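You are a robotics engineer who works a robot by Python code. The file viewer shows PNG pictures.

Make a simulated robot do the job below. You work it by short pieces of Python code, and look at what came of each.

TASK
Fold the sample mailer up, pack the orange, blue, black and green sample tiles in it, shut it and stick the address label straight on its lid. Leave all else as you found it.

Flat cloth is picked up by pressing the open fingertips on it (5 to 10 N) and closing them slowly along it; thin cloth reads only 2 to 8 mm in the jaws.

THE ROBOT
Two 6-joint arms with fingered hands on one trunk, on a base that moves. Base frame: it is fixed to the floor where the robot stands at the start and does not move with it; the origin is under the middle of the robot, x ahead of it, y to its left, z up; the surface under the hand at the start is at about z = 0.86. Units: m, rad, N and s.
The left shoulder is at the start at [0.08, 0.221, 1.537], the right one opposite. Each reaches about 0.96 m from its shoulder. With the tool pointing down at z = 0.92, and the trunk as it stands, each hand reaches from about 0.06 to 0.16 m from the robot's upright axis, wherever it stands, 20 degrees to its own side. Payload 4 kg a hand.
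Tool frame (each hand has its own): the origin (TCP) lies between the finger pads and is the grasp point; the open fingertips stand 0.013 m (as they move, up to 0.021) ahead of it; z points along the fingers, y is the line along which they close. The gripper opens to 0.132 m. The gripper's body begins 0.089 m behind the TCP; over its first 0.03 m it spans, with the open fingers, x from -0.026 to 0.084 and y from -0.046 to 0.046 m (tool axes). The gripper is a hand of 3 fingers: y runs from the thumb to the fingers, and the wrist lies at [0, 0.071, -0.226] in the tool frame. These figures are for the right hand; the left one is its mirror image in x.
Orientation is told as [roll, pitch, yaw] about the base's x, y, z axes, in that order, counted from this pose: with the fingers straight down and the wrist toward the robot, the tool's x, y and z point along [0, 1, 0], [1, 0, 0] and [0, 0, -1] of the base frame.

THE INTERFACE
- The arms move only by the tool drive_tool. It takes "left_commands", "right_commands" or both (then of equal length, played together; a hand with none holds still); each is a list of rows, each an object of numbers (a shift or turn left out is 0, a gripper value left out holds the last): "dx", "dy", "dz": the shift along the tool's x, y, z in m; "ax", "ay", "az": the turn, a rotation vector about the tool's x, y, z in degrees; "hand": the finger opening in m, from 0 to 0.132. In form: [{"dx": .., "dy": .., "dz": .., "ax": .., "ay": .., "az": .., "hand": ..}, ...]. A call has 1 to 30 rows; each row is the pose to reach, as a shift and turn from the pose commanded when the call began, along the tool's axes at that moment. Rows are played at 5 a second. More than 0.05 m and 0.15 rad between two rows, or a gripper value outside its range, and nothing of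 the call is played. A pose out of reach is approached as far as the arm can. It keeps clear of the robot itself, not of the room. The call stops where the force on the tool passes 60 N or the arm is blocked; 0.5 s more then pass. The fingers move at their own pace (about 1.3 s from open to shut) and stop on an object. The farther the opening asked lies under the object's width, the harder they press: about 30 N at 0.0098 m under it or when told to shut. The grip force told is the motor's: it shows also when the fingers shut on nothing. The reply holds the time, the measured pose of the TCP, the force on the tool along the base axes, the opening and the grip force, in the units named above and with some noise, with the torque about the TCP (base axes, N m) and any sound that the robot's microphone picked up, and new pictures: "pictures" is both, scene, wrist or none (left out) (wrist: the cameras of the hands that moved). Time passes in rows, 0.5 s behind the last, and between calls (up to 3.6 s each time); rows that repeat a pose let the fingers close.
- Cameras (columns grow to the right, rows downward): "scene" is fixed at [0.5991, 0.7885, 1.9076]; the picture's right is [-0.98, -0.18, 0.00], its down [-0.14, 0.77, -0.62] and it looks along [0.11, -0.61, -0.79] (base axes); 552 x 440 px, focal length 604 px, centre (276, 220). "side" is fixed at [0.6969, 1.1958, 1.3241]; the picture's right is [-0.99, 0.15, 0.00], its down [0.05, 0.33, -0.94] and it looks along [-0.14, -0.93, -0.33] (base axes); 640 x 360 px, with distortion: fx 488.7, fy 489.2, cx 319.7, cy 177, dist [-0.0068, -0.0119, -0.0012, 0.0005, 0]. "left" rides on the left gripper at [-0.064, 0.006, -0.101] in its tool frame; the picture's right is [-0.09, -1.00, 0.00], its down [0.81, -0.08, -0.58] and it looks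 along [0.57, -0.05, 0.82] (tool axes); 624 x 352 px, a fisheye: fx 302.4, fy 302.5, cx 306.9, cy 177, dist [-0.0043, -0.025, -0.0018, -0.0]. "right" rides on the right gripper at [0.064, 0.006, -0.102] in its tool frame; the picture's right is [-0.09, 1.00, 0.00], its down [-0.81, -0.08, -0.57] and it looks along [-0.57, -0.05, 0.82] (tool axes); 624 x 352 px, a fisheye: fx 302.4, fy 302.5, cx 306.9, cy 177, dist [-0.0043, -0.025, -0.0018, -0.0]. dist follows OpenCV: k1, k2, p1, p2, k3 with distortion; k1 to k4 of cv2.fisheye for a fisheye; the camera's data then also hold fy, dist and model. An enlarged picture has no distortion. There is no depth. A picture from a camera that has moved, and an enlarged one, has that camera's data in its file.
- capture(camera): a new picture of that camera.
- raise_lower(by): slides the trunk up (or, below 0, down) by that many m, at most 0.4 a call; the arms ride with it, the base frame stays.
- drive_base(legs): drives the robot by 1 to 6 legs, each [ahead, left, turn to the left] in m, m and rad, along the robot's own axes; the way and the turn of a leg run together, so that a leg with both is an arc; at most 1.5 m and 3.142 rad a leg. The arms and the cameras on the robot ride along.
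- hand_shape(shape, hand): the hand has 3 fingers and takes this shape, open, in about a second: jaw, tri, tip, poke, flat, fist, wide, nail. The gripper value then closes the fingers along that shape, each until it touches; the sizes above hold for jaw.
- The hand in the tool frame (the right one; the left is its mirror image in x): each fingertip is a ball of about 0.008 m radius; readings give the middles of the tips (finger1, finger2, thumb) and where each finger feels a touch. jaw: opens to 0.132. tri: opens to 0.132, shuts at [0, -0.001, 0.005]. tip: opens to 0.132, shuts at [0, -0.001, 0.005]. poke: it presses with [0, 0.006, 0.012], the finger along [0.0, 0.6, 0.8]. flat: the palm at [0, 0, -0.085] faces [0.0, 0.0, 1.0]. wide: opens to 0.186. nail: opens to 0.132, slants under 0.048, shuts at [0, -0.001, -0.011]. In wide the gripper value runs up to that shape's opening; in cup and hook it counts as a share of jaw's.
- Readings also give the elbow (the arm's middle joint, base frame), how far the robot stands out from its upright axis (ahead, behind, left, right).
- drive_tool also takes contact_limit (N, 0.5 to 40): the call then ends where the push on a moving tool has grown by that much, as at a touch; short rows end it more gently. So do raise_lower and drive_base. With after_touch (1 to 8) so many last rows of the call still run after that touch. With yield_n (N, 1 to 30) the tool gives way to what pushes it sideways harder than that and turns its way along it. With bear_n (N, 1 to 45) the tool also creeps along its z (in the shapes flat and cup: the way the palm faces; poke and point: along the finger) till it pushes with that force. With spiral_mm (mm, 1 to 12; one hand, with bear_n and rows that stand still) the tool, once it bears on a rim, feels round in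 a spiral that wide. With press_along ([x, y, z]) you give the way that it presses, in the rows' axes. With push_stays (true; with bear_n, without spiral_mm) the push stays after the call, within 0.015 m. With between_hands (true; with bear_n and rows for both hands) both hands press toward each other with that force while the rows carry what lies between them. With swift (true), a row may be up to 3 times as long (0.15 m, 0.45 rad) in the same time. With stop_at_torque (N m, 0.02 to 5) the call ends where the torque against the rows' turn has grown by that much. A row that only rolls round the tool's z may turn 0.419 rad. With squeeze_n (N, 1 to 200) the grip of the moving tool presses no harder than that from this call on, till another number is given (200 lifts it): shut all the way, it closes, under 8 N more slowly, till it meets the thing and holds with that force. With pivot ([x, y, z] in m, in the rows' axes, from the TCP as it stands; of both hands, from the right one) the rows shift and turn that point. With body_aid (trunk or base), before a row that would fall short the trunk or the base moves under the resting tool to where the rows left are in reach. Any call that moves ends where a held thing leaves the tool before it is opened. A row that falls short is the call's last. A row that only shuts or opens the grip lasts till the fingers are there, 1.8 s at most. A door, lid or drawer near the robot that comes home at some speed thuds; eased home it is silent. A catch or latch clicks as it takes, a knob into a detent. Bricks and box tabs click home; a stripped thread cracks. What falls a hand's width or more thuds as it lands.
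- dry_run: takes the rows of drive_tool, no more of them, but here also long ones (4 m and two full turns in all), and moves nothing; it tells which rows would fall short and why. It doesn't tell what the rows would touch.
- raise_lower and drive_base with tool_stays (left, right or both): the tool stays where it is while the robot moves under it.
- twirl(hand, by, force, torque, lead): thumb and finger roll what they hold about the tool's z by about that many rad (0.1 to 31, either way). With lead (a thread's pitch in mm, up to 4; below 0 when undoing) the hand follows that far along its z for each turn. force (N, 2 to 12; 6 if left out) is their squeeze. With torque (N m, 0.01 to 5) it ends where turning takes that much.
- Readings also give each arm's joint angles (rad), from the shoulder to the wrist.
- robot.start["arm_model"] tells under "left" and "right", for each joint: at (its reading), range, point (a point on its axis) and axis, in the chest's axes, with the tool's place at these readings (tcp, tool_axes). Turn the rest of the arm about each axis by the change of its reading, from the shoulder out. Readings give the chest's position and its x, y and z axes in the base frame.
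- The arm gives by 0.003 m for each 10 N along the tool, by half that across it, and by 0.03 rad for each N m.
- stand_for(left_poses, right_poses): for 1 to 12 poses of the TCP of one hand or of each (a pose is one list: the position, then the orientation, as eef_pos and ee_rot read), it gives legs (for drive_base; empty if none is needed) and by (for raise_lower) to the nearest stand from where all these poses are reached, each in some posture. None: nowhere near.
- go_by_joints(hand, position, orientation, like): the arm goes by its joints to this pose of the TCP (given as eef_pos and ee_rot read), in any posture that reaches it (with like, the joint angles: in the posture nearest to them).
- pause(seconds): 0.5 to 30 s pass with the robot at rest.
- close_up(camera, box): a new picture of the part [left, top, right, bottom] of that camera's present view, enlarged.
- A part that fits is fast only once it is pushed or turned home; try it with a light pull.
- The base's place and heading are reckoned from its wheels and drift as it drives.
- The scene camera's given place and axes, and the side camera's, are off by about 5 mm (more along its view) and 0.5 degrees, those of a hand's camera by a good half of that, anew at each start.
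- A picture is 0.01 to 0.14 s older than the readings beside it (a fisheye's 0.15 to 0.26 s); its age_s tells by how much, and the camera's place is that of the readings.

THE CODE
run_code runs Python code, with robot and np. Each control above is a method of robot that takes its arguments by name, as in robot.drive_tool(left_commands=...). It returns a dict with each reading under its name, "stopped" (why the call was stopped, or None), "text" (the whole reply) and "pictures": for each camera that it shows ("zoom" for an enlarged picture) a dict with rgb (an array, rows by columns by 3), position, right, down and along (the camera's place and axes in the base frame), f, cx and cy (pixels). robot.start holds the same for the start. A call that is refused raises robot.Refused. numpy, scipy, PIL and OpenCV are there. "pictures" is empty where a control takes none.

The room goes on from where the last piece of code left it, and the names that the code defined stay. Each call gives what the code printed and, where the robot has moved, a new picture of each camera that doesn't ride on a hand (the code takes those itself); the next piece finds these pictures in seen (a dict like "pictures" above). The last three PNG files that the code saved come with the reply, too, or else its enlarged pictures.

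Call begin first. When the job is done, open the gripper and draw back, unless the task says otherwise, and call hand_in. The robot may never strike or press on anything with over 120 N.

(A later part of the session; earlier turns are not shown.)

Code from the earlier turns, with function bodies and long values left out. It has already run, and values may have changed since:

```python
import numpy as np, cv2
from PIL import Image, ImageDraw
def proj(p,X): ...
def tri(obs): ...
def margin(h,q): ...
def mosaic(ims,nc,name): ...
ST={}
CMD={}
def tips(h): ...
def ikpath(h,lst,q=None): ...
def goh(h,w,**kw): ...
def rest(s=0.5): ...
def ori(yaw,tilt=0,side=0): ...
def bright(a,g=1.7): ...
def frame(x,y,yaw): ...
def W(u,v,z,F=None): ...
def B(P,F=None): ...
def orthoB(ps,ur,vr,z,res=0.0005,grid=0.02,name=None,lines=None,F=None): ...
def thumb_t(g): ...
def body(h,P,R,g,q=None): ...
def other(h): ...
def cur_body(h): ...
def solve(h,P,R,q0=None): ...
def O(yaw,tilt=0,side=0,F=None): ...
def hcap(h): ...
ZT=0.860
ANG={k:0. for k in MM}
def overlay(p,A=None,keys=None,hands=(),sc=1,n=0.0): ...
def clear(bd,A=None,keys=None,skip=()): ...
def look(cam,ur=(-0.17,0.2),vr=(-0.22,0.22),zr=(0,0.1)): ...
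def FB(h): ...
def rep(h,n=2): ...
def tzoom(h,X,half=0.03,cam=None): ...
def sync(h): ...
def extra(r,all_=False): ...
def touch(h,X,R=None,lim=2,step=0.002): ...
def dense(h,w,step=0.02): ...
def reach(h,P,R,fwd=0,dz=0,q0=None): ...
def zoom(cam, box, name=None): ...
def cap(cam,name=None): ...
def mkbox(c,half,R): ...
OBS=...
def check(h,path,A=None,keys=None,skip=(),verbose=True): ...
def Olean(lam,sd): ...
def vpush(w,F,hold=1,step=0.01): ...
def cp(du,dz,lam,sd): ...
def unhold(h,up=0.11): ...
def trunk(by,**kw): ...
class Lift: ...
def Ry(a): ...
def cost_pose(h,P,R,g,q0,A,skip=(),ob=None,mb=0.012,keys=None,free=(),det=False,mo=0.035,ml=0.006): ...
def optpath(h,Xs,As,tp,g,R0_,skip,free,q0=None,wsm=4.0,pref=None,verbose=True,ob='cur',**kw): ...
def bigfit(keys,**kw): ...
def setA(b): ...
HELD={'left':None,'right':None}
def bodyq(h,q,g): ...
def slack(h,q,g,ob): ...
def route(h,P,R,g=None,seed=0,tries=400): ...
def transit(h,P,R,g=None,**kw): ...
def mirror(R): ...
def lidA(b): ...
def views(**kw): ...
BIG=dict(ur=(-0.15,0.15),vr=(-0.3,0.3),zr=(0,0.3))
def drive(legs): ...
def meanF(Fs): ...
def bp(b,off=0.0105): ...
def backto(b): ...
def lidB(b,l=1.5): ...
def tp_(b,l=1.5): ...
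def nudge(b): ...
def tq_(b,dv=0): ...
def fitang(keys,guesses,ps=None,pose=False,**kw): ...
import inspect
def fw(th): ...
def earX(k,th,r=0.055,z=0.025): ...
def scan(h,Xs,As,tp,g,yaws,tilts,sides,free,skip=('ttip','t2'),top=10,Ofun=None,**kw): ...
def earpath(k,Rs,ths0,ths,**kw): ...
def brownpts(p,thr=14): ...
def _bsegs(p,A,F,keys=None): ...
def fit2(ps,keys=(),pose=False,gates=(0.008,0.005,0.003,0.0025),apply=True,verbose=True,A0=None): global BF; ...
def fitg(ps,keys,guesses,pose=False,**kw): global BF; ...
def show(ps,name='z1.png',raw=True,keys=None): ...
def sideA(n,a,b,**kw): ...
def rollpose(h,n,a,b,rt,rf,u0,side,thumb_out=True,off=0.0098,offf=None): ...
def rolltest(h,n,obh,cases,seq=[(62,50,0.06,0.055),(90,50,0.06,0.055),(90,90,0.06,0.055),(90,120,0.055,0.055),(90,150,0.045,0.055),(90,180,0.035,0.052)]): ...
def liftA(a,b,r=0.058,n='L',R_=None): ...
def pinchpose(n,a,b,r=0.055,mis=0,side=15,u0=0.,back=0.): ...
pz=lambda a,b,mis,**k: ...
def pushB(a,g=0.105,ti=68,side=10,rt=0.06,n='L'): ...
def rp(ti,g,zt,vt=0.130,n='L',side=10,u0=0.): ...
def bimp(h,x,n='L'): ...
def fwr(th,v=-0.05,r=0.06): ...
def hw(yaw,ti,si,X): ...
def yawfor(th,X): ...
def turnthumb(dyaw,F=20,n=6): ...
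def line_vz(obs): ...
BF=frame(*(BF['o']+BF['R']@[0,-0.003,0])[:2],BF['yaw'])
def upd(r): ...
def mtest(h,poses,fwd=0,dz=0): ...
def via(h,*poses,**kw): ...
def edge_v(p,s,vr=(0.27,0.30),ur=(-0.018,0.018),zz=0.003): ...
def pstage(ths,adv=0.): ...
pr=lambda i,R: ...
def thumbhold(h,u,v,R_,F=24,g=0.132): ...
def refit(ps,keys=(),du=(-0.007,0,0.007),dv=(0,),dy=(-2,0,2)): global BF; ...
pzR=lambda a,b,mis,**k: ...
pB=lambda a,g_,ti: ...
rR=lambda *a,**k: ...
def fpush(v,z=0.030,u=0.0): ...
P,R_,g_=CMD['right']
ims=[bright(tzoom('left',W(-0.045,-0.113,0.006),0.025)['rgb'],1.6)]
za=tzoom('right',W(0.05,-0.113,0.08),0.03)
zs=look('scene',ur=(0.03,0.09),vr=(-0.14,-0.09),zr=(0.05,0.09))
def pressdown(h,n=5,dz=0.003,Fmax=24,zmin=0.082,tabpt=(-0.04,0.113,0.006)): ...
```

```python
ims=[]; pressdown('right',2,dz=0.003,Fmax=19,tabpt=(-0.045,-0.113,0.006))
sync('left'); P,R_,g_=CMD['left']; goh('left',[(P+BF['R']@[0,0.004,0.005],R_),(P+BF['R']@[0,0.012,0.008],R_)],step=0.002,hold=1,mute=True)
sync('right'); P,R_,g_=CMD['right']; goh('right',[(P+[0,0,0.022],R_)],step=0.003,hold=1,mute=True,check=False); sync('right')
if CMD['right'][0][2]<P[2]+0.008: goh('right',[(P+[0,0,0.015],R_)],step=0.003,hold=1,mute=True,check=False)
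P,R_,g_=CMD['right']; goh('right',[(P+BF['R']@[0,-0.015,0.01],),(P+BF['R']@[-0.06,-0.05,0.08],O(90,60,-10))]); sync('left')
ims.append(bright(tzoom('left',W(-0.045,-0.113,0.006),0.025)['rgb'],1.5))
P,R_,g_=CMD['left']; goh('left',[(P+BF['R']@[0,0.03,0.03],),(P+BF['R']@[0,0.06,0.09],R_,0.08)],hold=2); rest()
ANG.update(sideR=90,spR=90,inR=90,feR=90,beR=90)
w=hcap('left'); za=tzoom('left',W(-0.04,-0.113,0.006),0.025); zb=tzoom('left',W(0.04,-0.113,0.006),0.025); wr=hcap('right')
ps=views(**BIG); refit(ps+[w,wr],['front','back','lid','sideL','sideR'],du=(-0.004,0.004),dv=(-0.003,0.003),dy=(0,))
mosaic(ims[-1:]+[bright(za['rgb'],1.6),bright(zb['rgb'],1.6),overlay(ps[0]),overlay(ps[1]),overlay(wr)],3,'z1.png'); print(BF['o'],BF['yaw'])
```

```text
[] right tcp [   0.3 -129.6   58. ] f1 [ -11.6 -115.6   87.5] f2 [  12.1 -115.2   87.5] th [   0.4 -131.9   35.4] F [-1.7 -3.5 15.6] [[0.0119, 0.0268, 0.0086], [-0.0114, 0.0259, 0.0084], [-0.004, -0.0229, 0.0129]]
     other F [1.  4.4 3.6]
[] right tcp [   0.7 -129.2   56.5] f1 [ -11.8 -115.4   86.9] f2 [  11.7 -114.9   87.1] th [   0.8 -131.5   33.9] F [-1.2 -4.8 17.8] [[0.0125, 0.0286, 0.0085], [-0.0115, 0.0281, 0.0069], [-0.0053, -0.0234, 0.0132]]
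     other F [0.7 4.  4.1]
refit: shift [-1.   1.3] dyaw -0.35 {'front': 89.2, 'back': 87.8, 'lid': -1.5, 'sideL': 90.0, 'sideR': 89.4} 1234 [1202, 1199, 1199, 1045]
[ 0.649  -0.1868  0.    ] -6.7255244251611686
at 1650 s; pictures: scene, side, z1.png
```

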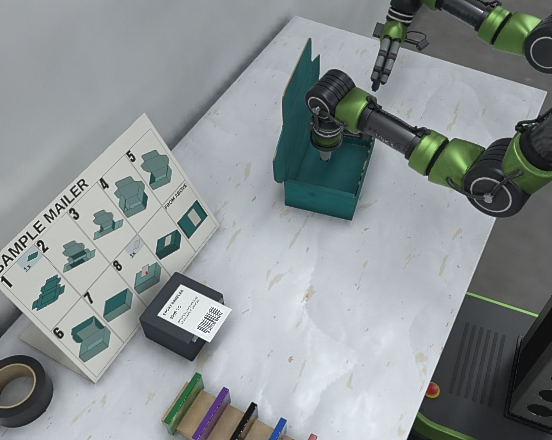

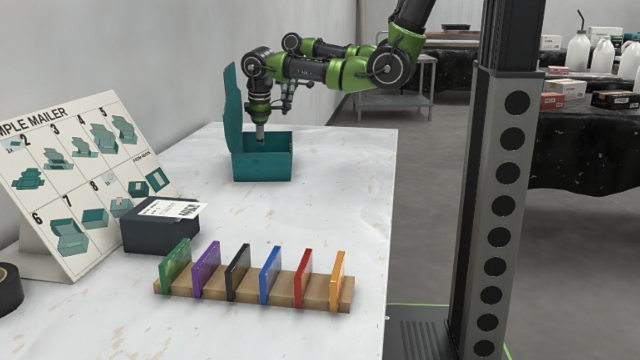

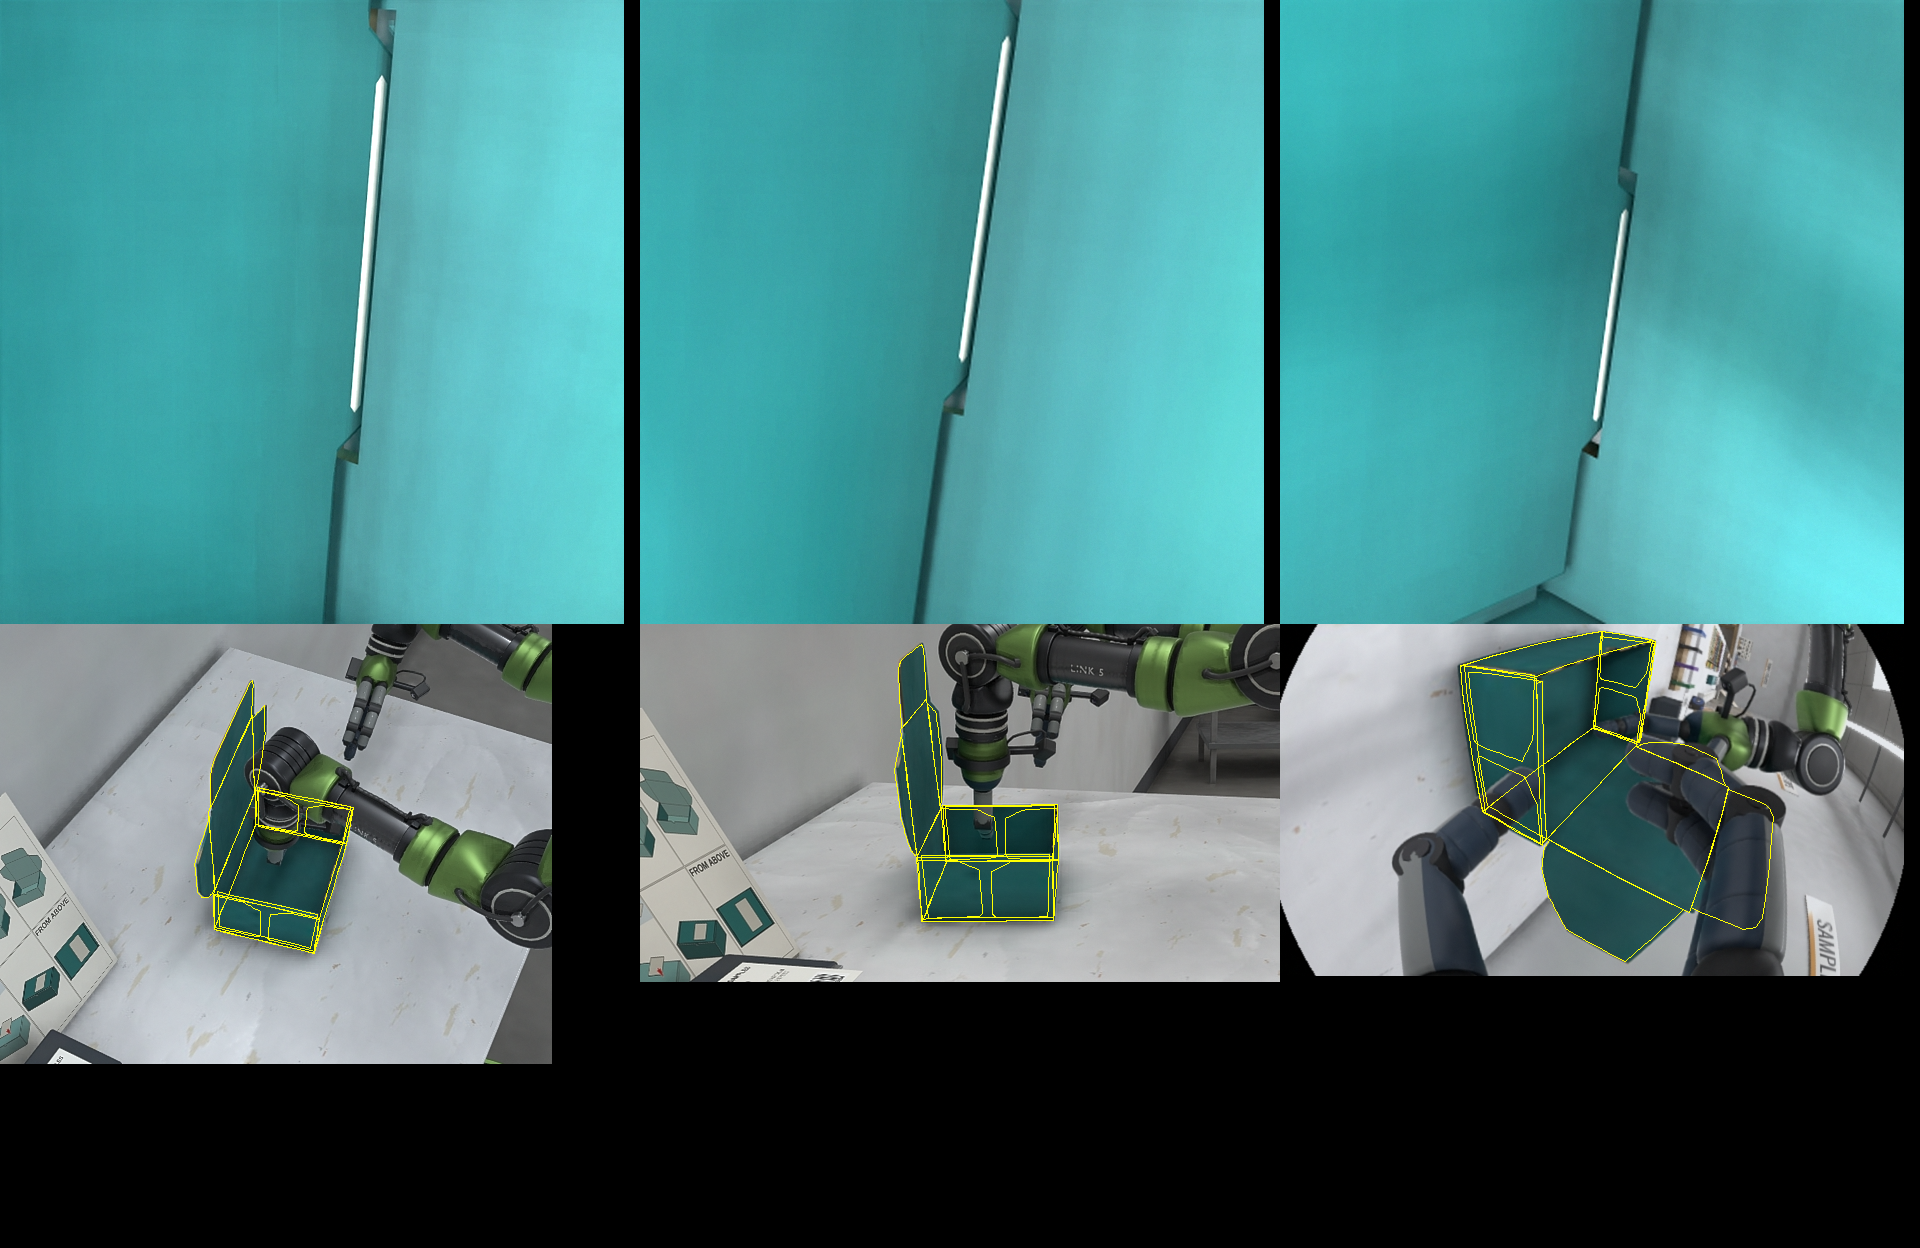

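```python
p=cap('scene'); q=cap('side')
zr=zoom('side',[140,220,370,330]); zs=zoom('scene',[150,360,330,440]); mosaic([zr['rgb'],zs['rgb']],2,'z1.png')
print({k:(np.round(v[0],3),np.round(v[1],3)) for k,v in OBS.items()})
F0=frame(0.628,-0.174,-10)
for nm,u in(('green',0.09),('black',-0.021),('blue',-0.076),('orange',-0.19)):
    X=F0['o']+F0['R']@[u,0.637,0]+[0,0,ZT+0.045]; print(nm,np.round(X,3),[[reach('left',X+[0,0,dz],ori(-10+180,0,si)) for si in(0,)] for dz in(0,0.08)],[reach('left',X,ori(-10,0,0))])
print(ST['robot x, y, heading'],ST['chest position'])
```

```text
{'disp': (array([0.863, 0.264, 0.899]), array([0.08 , 0.062, 0.039])), 'rack': (array([0.696, 0.469, 0.892]), array([0.165, 0.055, 0.032])), 'board': (array([1.009, 0.193, 0.992]), array([0.21 , 0.153, 0.004])), 'wall': (array([ 1.49 , -0.423,  1.36 ]), array([0.5, 2. , 1. ]))}
green [0.827 0.438 0.905] [[None], [0.76]] [None]
black [0.718 0.457 0.905] [[0.94], [0.77]] [None]
blue [0.664 0.467 0.905] [[0.86], [0.68]] [0.3]
orange [0.552 0.486 0.905] [[0.65], [0.51]] [0.13]
[0.1193, -0.0713, -0.211] [0.1229, -0.0728, 1.5376]
at 1650 s; pictures: z1.png
```

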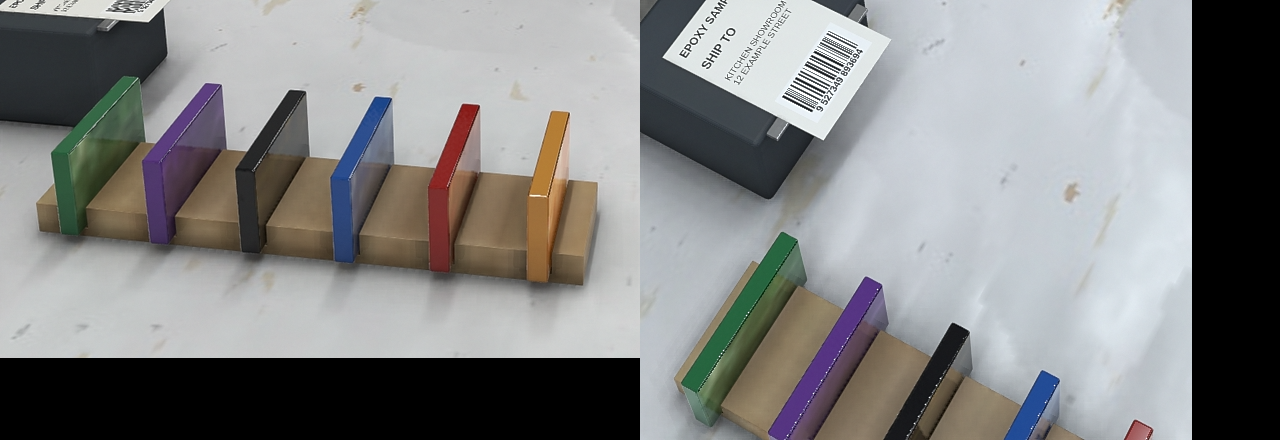

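```python
transit('right',W(-0.12,-0.33,0.22),O(110,40,-10),0.06)
def W0(u,v,z): return F0['o']+F0['R']@[u,v,0]+[0,0,ZT+z]
RT=ori(-10+180,0,0)
transit('left',W(-0.08,0.12,0.2),O(-130,25,10),0.06)
transit('left',W0(-0.15,0.60,0.23),RT,0.06)
trunk(-0.06); print(ST['chest position'],np.round(B(CMD['left'][0]),3))
obs=[]
for u,v,z in((-0.16,0.645,0.15),(-0.05,0.645,0.15),(0.05,0.645,0.15)):
    goh('left',[(W0(u,v,z),RT,0.1)],hold=1); obs.append(hcap('left'))
mosaic([o['rgb'] for o in obs],2,'z1.png')
```

```text
[] None [-0.73, 0.11]
[0.1209, -0.0689, 1.4782] [-0.137  0.618  0.169]
at 1675 s; pictures: scene, side, z1.png
```

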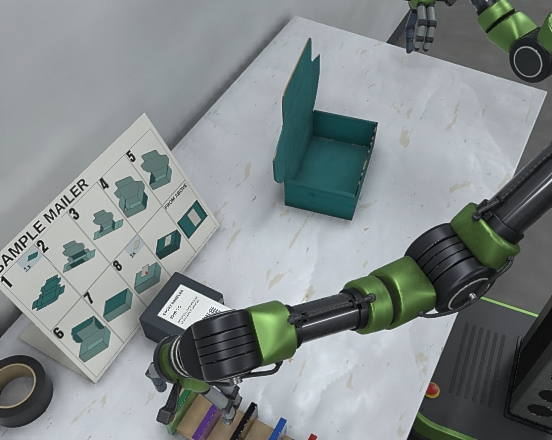

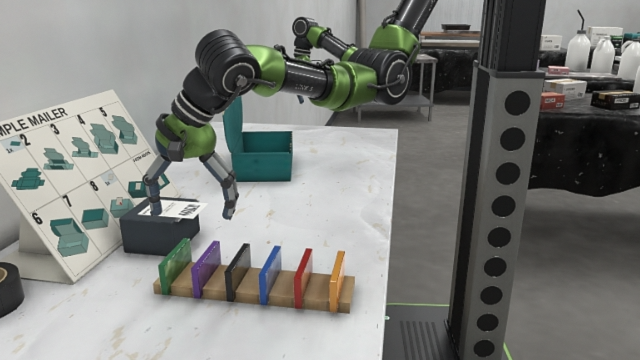

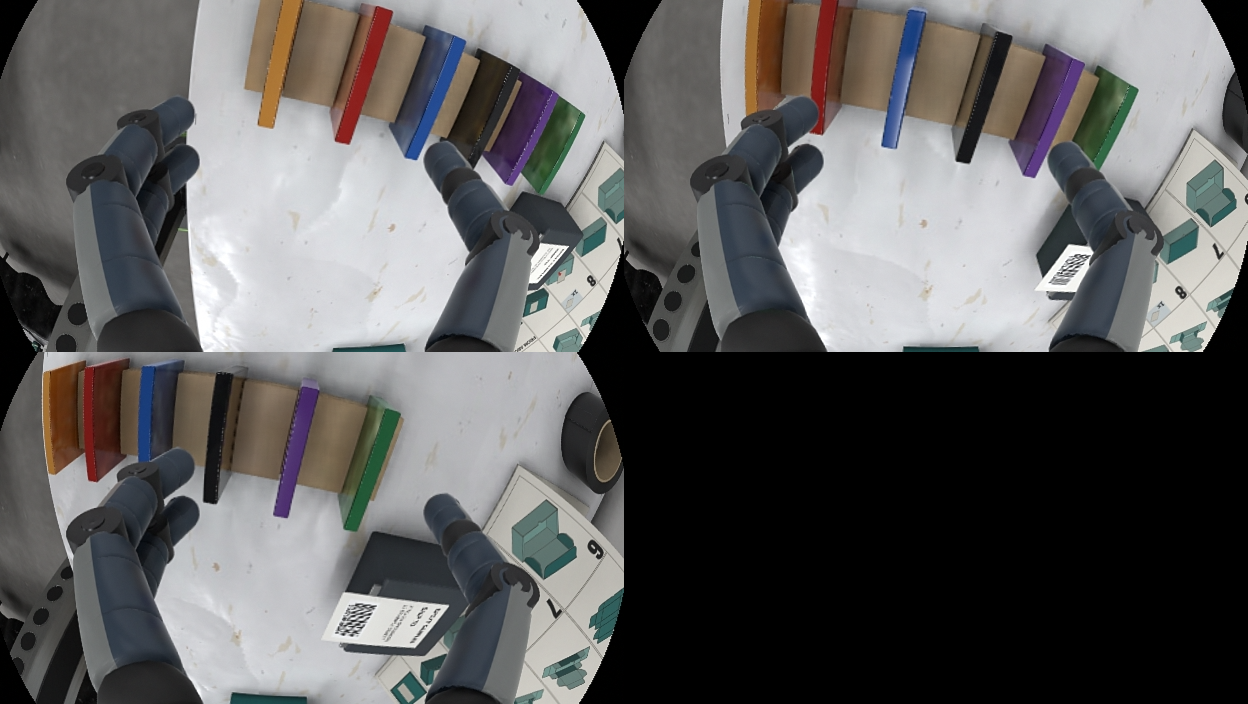

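```python
def B0(P): return (np.asarray(P)-F0['o']-[0,0,ZT])@F0['R']
T_={'orange-':[(0,(266,127)),(2,(52,121))],'red+':[(0,(383,8)),(2,(89,16))],'red-':[(0,(342,143)),(2,(92,128))],'blue+':[(0,(458,38)),(1,(291,11)),(2,(147,14))],'blue-':[(0,(412,159)),(1,(265,147))],
'black+':[(0,(513,66)),(1,(379,33)),(2,(225,22))],'black-':[(1,(339,162)),(2,(210,150))],'purple+':[(1,(453,61)),(2,(310,35))],'purple-':[(1,(406,177)),(2,(281,165))],'green+':[(1,(508,87)),(2,(393,59))]}
for k,v in T_.items():
    X,res=tri([(obs[i],uv) for i,uv in v]); print(k,np.round(B0(X)*1000,1),np.round(np.array(res)*1000,1))
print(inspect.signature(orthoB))
Fs=BF; BF=F0
ims=[orthoB([o],(-0.24,0.15),(0.55,0.72),0.061,res=0.0005,grid=0.02) for o in obs]; BF=Fs
mosaic(ims,3,'z1.png')
```

```text
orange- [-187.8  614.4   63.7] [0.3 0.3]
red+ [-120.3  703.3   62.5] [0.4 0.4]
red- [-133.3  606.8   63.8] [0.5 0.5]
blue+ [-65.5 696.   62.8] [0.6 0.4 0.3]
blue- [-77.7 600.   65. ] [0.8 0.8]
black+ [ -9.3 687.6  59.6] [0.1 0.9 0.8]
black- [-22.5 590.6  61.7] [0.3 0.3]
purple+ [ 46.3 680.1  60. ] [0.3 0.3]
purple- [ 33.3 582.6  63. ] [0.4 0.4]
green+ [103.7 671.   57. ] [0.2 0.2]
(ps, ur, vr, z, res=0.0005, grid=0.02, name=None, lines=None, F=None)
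at 1675 s; pictures: z1.png
```

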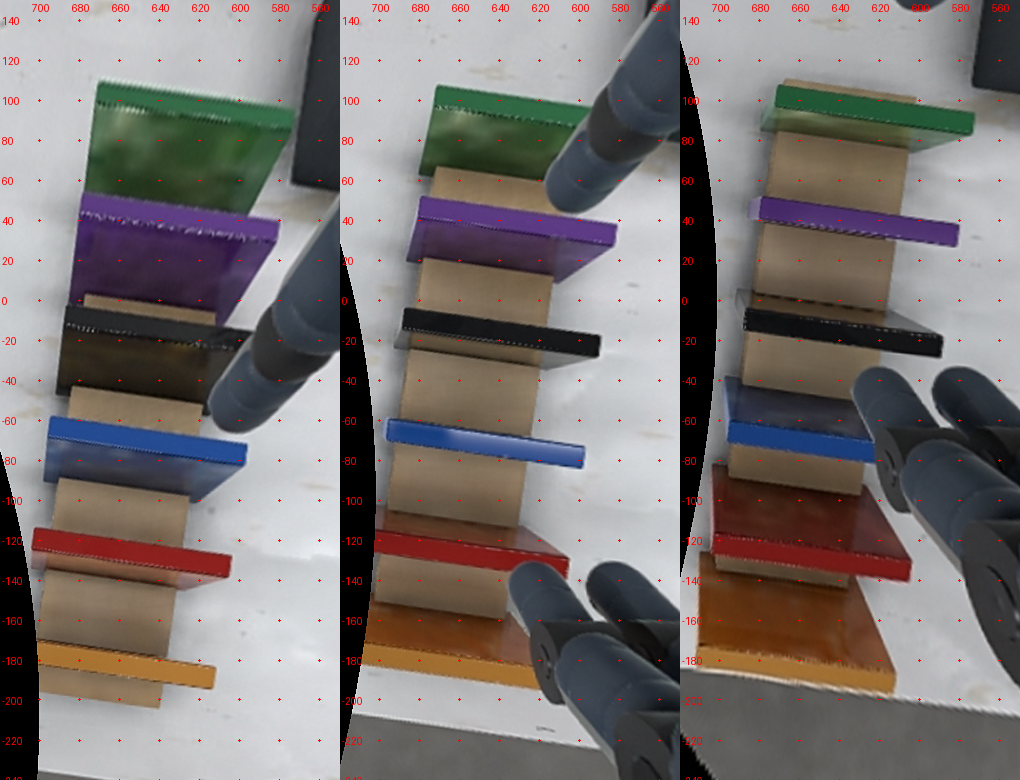

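```python
TILE={'orange':(-0.1814,0.662),'red':(-0.1268,0.655),'blue':(-0.0715,0.6475),'black':(-0.016,0.639),'purple':(0.0397,0.631),'green':(0.0958,0.623)}
RT=ori(-17.7+180,0,0); FR=frame(*W0(-0.043,0.643,0)[:2],-17.8)
OBS['rack']=mkbox(W0(-0.043,0.643,0.031),(0.16,0.052,0.031),FR['R'])
def tileover(nm,z=0.095): return (W0(*TILE[nm],z),RT,0.026)
def tilelook(nm):
    rest(); h='left'; z=tzoom(h,W0(*TILE[nm],0.062),0.065); I=Image.fromarray(z['rgb']); D=ImageDraw.Draw(I)
    c=W0(*TILE[nm],0.062); P=np.array([c+FR['R']@[a,b,0] for a,b in((-.005,-.05),(.005,-.05),(.005,.05),(-.005,.05),(-.005,-.05))]); D.line([tuple(x) for x in proj(z,P)],fill=(255,255,0)); return np.array(I)
goh('left',[(W0(*TILE['orange'],0.15),RT,0.026)]); goh('left',[tileover('orange')],hold=2)
im=tilelook('orange'); zs=zoom('side',[270,170,400,330]); mosaic([im,zs['rgb']],2,'z1.png'); print(np.round(B0(tips('left'))*1000,1))
```

```text
[[-201.4  676.2   88.6]
 [-204.   652.6   89.1]
 [-159.8  658.5   89.8]]
at 1679 s; pictures: scene, side, z1.png
```

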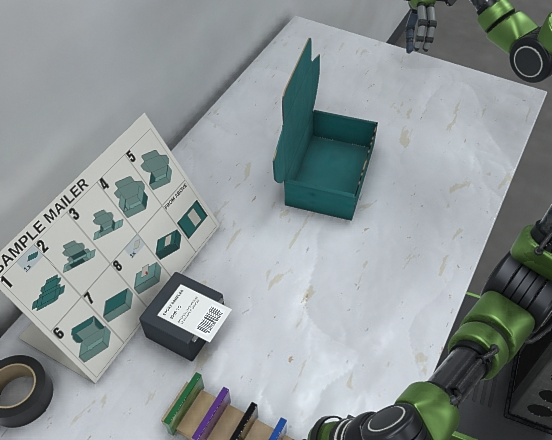

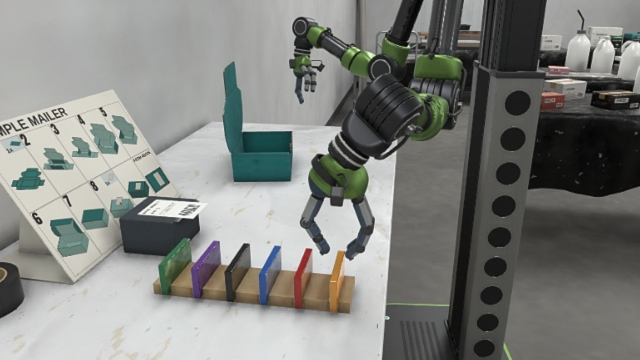

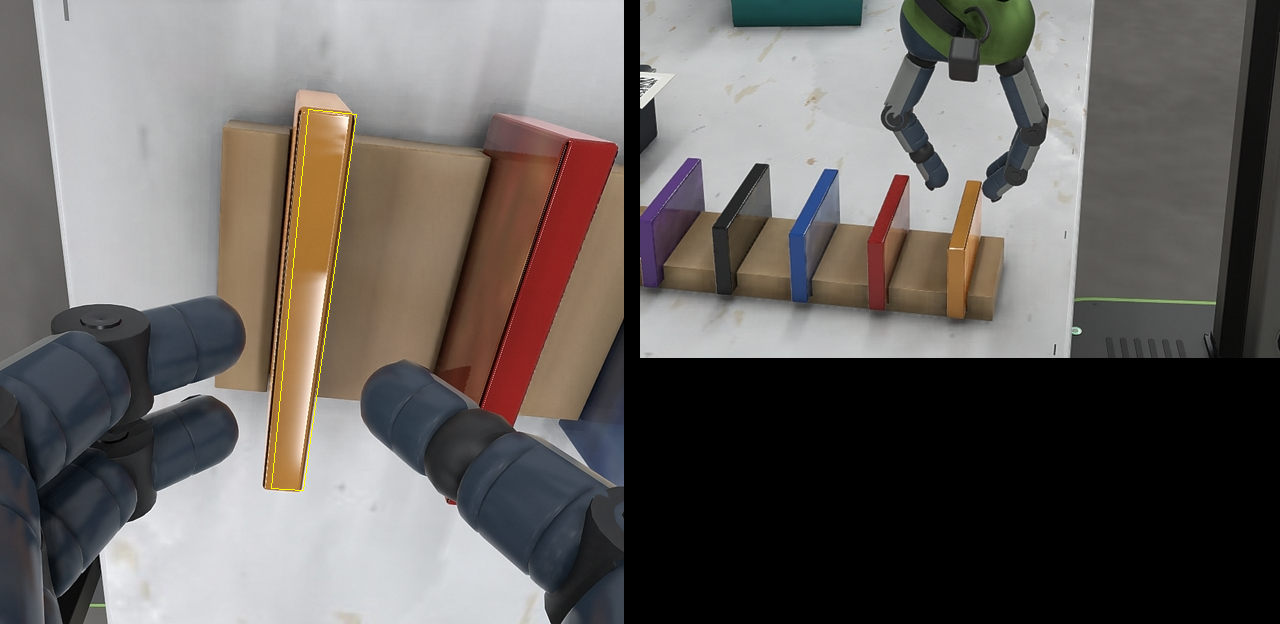

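```python
TC=np.array([[x,0,z] for x in(-0.045,-0.0225,0,0.0225,0.045) for z in(-0.006,0.018,0.042)]); 
def pick(nm,du=-0.0006):
    X=W0(*TILE[nm],0.0485)+FR['R']@[du,0,0]
    r=goh('left',[(X,RT,0.026)],step=0.005,hold=1,contact_limit=4); assert not r['stopped']
    goh('left',[(None,None,0.0)],hold=5,squeeze_n=15); rest(); print(nm,'gap',ST['left_finger_gap'],'grip',ST['left_grip_force'],'F',np.round(FB('left'),1),ST.get('left_touch'))
    r=goh('left',[(X+[0,0,0.03],)],step=0.004,hold=1,contact_limit=5); assert not r['stopped']
    goh('left',[(X+[0,0,0.11],)],step=0.02,hold=1); rest(1); print('  lifted: gap',ST['left_finger_gap'],'F',np.round(FB('left'),2))
    HELD['left']=(TC,np.full(len(TC),0.010)); CMD['left']=CMD['left'][:2]+(0.0,)
pick('orange'); w=hcap('left'); zs=zoom('side',[250,130,420,330]); mosaic([w['rgb'],zs['rgb']],2,'z1.png')
```

```text
orange gap 0.0099 grip 15.1 F [-0.4  0.   0.3] [[-0.0108, 0.0079, 0.0036], [0.0122, 0.008, 0.005], [-0.0001, -0.0038, 0.0041]]
  lifted: gap 0.0101 F [-0.03  0.19 -0.7 ]
at 1689 s; pictures: scene, side, z1.png
```

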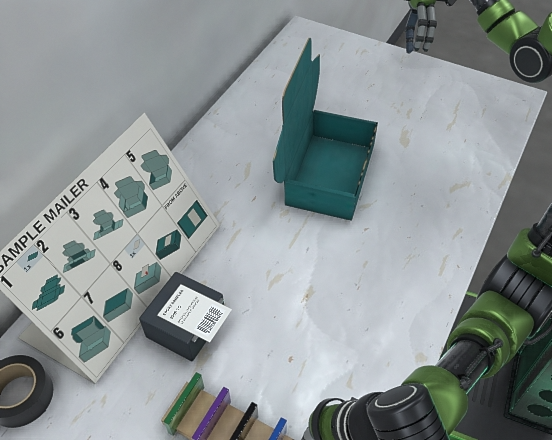

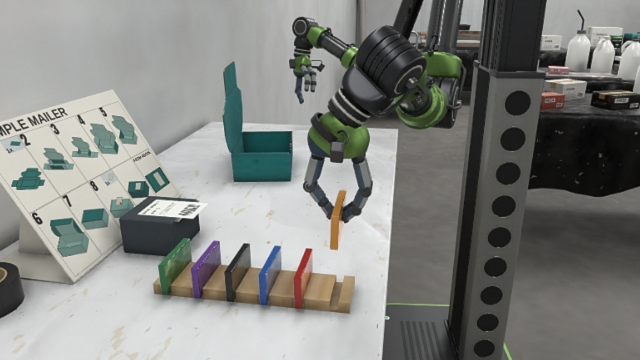

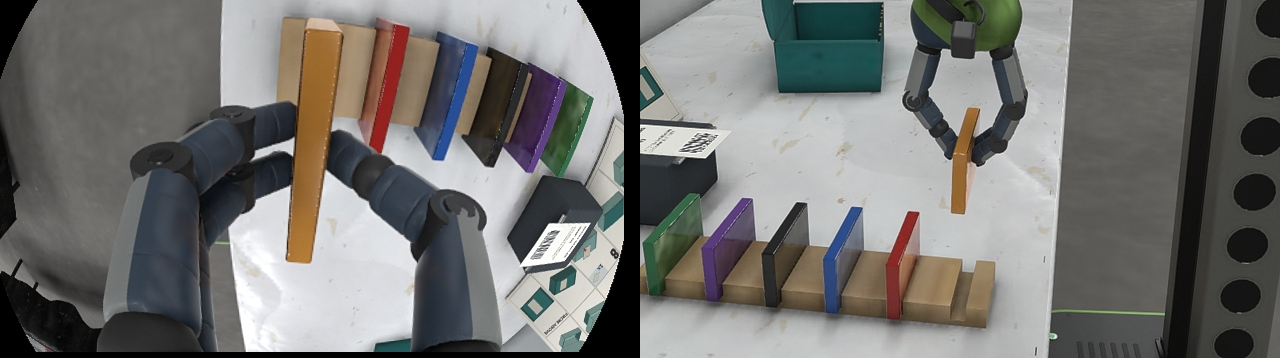

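```python
ps=views(**BIG); refit(ps,['front','back','lid'],du=(0,),dv=(-0.002,0.002),dy=(0,))
def edgepose(v0,z0,ti,u0=0.005,hb=0.046):
    R_=O(-90,ti,0); return (W(u0,v0,z0)-R_@np.array([0,-0.006,hb]),R_)
def relpath(v0,z0,tis=(45,42,35,28,22),u0=0.005):
    g=0.028; pts=[(0.040,0.0255),(0.050,0.031),(0.057,0.024),(0.062,0.0135),(0.076,0.0135)]
    return [(W(u0,v0+a,z0+b)-O(-90,t_,0)@thumb_t(g),O(-90,t_,0),g) for (a,b),t_ in zip(pts,tis)]
for v0,ti,tis in((-0.092,45,(45,45,42,38,35)),(-0.027,42,(42,36,28,20,15))):
    print(v0); q=None
    for x in [edgepose(v0,0.003,ti)+(0.01,)]+relpath(v0,0.003,tis):
        q=solve('left',x[0],x[1],q); bd=body('left',*x,q); print('  ',np.round(B(x[0]),3),'m %.2f'%margin('left',q),clear(bd)[:3])
```

```text
refit: shift [ 0.6 -2.3] dyaw -0.02 {'front': 89.4, 'back': 88.3, 'lid': -2.0} 594 [586, 556]
-0.092
   [ 0.005 -0.064  0.04 ] m 0.44 [(0.0123, 'tuck', 'wrist'), (0.0161, 'floor', 'ttip'), (0.0163, 'lid', 'wrist')]
   [ 0.005 -0.065  0.048] m 0.42 [(0.0123, 'tuck', 'wrist'), (0.0175, 'floor', 'ttip'), (0.0194, 'lid', 'wrist')]
   [ 0.005 -0.055  0.053] m 0.39 [(0.0123, 'tuck', 'wrist'), (0.022, 'lid', 'wrist'), (0.023, 'floor', 'ttip')]
   [ 0.005 -0.049  0.045] m 0.38 [(0.0123, 'tuck', 'wrist'), (0.016, 'floor', 'ttip'), (0.0209, 'lid', 'wrist')]
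   [ 0.005 -0.046  0.034] m 0.37 [(0.0055, 'floor', 'ttip'), (0.0123, 'tuck', 'wrist'), (0.0185, 'lid', 'wrist')]
   [ 0.005 -0.033  0.033] m 0.34 [(0.0055, 'floor', 'ttip'), (0.0123, 'tuck', 'wrist'), (0.0199, 'lid', 'wrist')]
-0.027
   [ 0.005 -0.001  0.041] m 0.36 [(0.0117, 'spL', 'palm'), (0.0122, 'inL', 'palm'), (0.0123, 'tuck', 'wrist')]
   [ 0.005 -0.001  0.047] m 0.35 [(0.0123, 'tuck', 'wrist'), (0.0169, 'spL', 'palm'), (0.0174, 'inL', 'palm')]
   [0.005 0.007 0.051] m 0.28 [(0.0123, 'tuck', 'wrist'), (0.0223, 'inL', 't0'), (0.023, 'floor', 'ttip')]
   [0.005 0.012 0.041] m 0.23 [(0.0123, 'tuck', 'wrist'), (0.016, 'floor', 'ttip'), (0.0229, 'inL', 't0')]
   [0.005 0.015 0.028] m 0.21 [(0.0055, 'floor', 'ttip'), (0.0123, 'tuck', 'wrist'), (0.0228, 'lid', 'wrist')]
   [0.005 0.028 0.026] m 0.17 [(0.0055, 'floor', 'ttip'), (0.0123, 'tuck', 'wrist'), (0.0141, 'inL', 't1')]
at 1689 s; pictures: 3715_zoom.png, 3716_zoom.png
```

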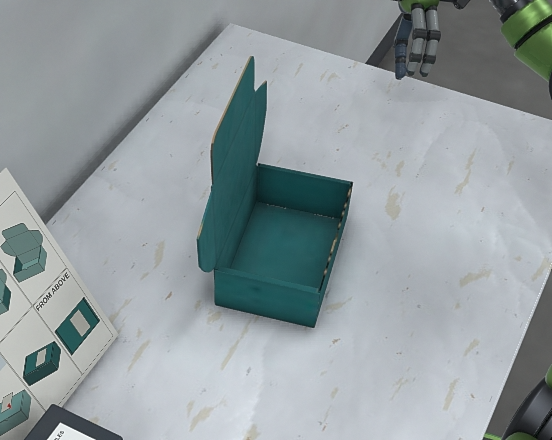

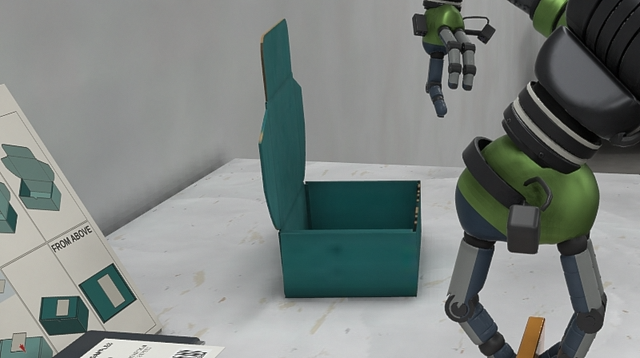

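```python
def place1(v0,z0,ti):
    P,R_=edgepose(v0,z0,ti,u0=0.0)
    transit('left',P+[0,0,0.135],R_); rest(); print('held gap',ST['left_finger_gap'])
    r=goh('left',[(P+[0,0,0.010],)],step=0.012,hold=1,contact_limit=4); assert not r['stopped']; rest()
    ok=touch('left',P-[0,0,0.008],lim=1.5,step=0.001); Pm,T,F=rep('left',1); print('  touched',ok,'dz %.1f'%((Pm[2]-P[2])*1000)); return ok
def place2(v0,z0,tis):
    HELD['left']=None; w=relpath(v0,z0,tis,u0=0.0); sync('left')
    P,R_,_=CMD['left']; dz=P[2]-edgepose(v0,z0,tis[0],0.0)[0][2]
    goh('left',[(P+[0,0,0.0005],R_,0.016)],hold=1,mute=True); goh('left',[w[0]],step=0.004,hold=2,mute=True); rep('left',1); ims=[hcap('left')['rgb']]
    for x in w[1:]:
        for k in range(3):
            r=goh('left',[x],step=0.003,mute=True)
            if not r['stopped']: break
        ims.append(cap('left')['rgb'])
    rep('left',1); P,R_,_=CMD['left']; goh('left',[(P+[0,0,0.04],),(P+BF['R']@[-0.01,0.0,0.13],)],step=0.02); return ims
assert place1(-0.092,0.003,45)
ims=place2(-0.092,0.003,(45,45,42,38,35)); rest(); w=hcap('left'); mosaic([bright(i,1.3) for i in ims+[w['rgb']]],3,'z1.png')
```

```text
retry: dry run: left hand would fall short: row 25 (row 25: joint 6 at its end (1 is at the shoulder); short by 0.024 m and 3.351 rad; another posture of the arm reaches the last pose; with body_aid the robo
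Traceback (most recent call last):
  File "code191", line 16, in <module>
    assert place1(-0.092,0.003,45)
           ~~~~~~^^^^^^^^^^^^^^^^^
  File "code191", line 3, in place1
    transit('left',P+[0,0,0.135],R_); rest(); print('held gap',ST['left_finger_gap'])
    ~~~~~~~^^^^^^^^^^^^^^^^^^^^^^^^^
RuntimeError: no route; start [0.107 1.    0.044 0.381 0.167 0.254] goal [0.135 0.027 0.3   0.201 0.141 0.057]
at 1689 s; pictures: scene, side
```

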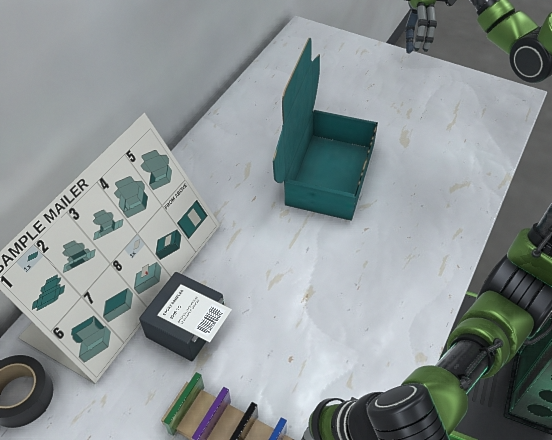

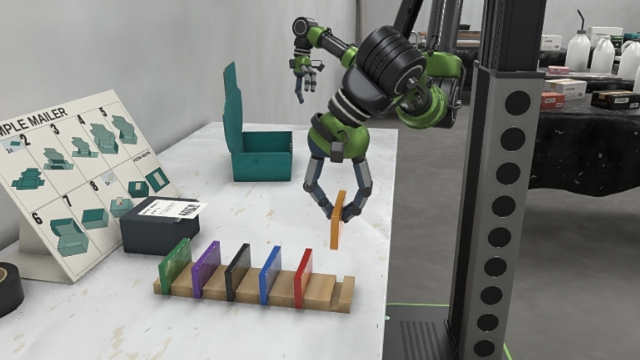

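```python
print(ST['left_joint angles'])
def approach(v0,z0,ti):
    P,R_=edgepose(v0,z0,ti,u0=0.0)
    return [(P+BF['R']@[-0.01,0,0.125],O(-90,ti+5,14)),(P+[0,0,0.085],O(-90,ti+2,5)),(P+[0,0,0.05],R_)]
for x in approach(-0.092,0.003,45)+approach(-0.027,0.003,42):
    q=solve('left',x[0],x[1],np.array([-0.3,0.2,0,1.4,-0.2,-1.6,-1.1])); print(np.round(q,2),np.round(slack('left',q,0.01,cur_body('right')),3))
MID=(W(-0.10,0.33,0.19),O(-140,22,10))
w=dense('left',[MID,approach(-0.092,0.003,45)[0]],0.04); qs,e,m=ikpath('left',w); print(e,m,np.round(np.min([slack('left',q,0.01,cur_body('right')) for q in qs],0),3))
```

```text
[1.227, 0.309, 0.0, 1.707, 0.682, -1.758, 2.042]
[-0.39  0.18  0.    1.8   0.04 -1.69 -1.09] [0.118 0.032 0.305 0.201 0.132 0.321]
[-0.37  0.27  0.    1.6   0.07 -1.73 -1.09] [0.082 0.012 0.294 0.216 0.137 0.275]
[-0.37  0.31  0.    1.45  0.08 -1.72 -1.09] [0.05  0.01  0.279 0.23  0.139 0.287]
[-0.28  0.13  0.    1.89  0.03 -1.75 -1.2 ] [0.118 0.032 0.292 0.261 0.133 0.257]
[-0.27  0.22  0.    1.69  0.04 -1.8  -1.2 ] [0.082 0.022 0.268 0.273 0.138 0.206]
[-0.27  0.25  0.    1.55  0.03 -1.79 -1.2 ] [0.05  0.018 0.252 0.284 0.14  0.217]
0.6292473557379442 0.0 [ 0.105 -0.019  0.046  0.325  0.138  0.   ]
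at 1689 s; pictures: none, as the robot has not moved
```

```python
ROUTE=[(W(-0.13,0.45,0.19),O(110,20,-10)),(W(-0.11,0.33,0.19),O(50,42,-25)),(W(-0.10,0.24,0.19),O(-10,52,0)),(W(-0.09,0.10,0.19),O(-60,50,18))]
w=dense('left',ROUTE+[approach(-0.092,0.003,45)[0]],0.04); qs,e,m=ikpath('left',w); S=np.array([slack('left',q,0.01,cur_body('right')) for q in qs]); print(len(w),e,m,np.round(S.min(0),3),S.argmin(0)); print(np.round(qs[::6],2))
```

```text
41 0.02871528330244827 0.0 [0.108 0.032 0.047 0.201 0.056 0.   ] [ 0 40  0 40 17  6]
[[ 1.18  0.26  0.    1.78  0.67 -1.8   1.99]
 [ 0.8   0.02  0.    2.18  0.51 -2.01  1.69]
 [ 0.48 -0.22  0.    2.4   0.38 -1.96  1.25]
 [ 0.3  -0.42  0.    2.47  0.3  -1.76  0.67]
 [ 0.16 -0.42  0.    2.47  0.13 -1.82  0.13]
 [-0.06 -0.38  0.    2.44 -0.03 -1.8  -0.36]
 [-0.29 -0.19  0.    2.27 -0.09 -1.75 -0.82]]
at 1689 s; pictures: none, as the robot has not moved
```

```python
ROUTE=[(W(-0.07,0.50,0.175),O(125,22,-12)),(W(0.0,0.40,0.18),O(65,38,-30)),(W(0.0,0.30,0.17),O(0,55,0)),(W(-0.03,0.14,0.185),O(-55,52,20))]
w=dense('left',ROUTE+[approach(-0.092,0.003,45)[0]],0.04); qs,e,m=ikpath('left',w); S=np.array([slack('left',q,0.01,cur_body('right')) for q in qs]); print(len(w),e,m,np.round(S.min(0),3),S.argmin(0)); print(np.round(qs[::6],2))
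```

```text
42 7.497733520046626e-06 0.11434937459838723 [0.107 0.032 0.046 0.201 0.101 0.114] [ 0 41  0 41 30  7]
[[ 1.16  0.28  0.    1.76  0.65 -1.78  2.01]
 [ 0.69  0.13  0.    2.01  0.36 -1.88  1.81]
 [ 0.48 -0.01  0.    2.14  0.34 -1.78  1.33]
 [ 0.38 -0.11  0.    2.17  0.33 -1.72  0.71]
 [ 0.25 -0.16  0.    2.19  0.11 -1.76  0.1 ]
 [ 0.08 -0.22  0.    2.24 -0.03 -1.7  -0.43]
 [-0.16 -0.14  0.    2.2  -0.08 -1.68 -0.87]]
at 1689 s; pictures: none, as the robot has not moved
```

```python
def safego(h,wps,step=0.04,need=(0.01,0.008,0.02,0.04,0.03,0.03),**kw):
    w=dense(h,wps,step); qs,e,m=ikpath(h,w); ob=cur_body(other(h)); S=np.array([slack(h,q,max(x[2],0.004),ob) for q,x in zip(qs,w)])
    assert e<0.002 and (S.min(0)>=np.array(need)).all(),(e,np.round(S.min(0),3),S.argmin(0))
    return goh(h,wps,step=step,**kw)
def place1(v0,z0,ti):
    P,R_=edgepose(v0,z0,ti,u0=0.0); ap=approach(v0,z0,ti)
    r=safego('left',ROUTE+ap[:1]); assert not r['stopped']; rest(); print('held gap',ST['left_finger_gap'],ST.get('left_touch'))
    r=goh('left',ap[1:]+[(P+[0,0,0.010],)],step=0.012,hold=1,contact_limit=4); assert not r['stopped']; rest()
    ok=touch('left',P-[0,0,0.008],lim=1.5,step=0.001); Pm,T,F=rep('left',1); print('  touched',ok,'dz %.1f'%((Pm[2]-P[2])*1000)); return ok
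print(place1(-0.092,0.003,45)); w=hcap('left'); ps=views(**BIG); mosaic([bright(w['rgb'],1.3),ps[0]['rgb'],ps[1]['rgb']],3,'z1.png')
```

```text
Traceback (most recent call last):
  File "code195", line 10, in <module>
    print(place1(-0.092,0.003,45)); w=hcap('left'); ps=views(**BIG); mosaic([bright(w['rgb'],1.3),ps[0]['rgb'],ps[1]['rgb']],3,'z1.png')
          ~~~~~~^^^^^^^^^^^^^^^^^
  File "code195", line 7, in place1
    r=safego('left',ROUTE+ap[:1]); assert not r['stopped']; rest(); print('held gap',ST['left_finger_gap'],ST.get('left_touch'))
  File "code195", line 4, in safego
    return goh(h,wps,step=step,**kw)
RuntimeError: dry run: left hand would fall short: row 29, 30 (row 29: joint 6 at its end (1 is at the shoulder); short by 0.011 m and 2.985 rad; another posture of the arm reaches the last pose; with body_aid the robot looks for a place from which the rows are in reach)
left fingertips at the last pose, as now bent (base frame): [[0.672, 0.041, 1.042], [0.682, 0.062, 1.045], [0.666, 0.059, 1.023]]
at 1689 s; pictures: scene, side
```

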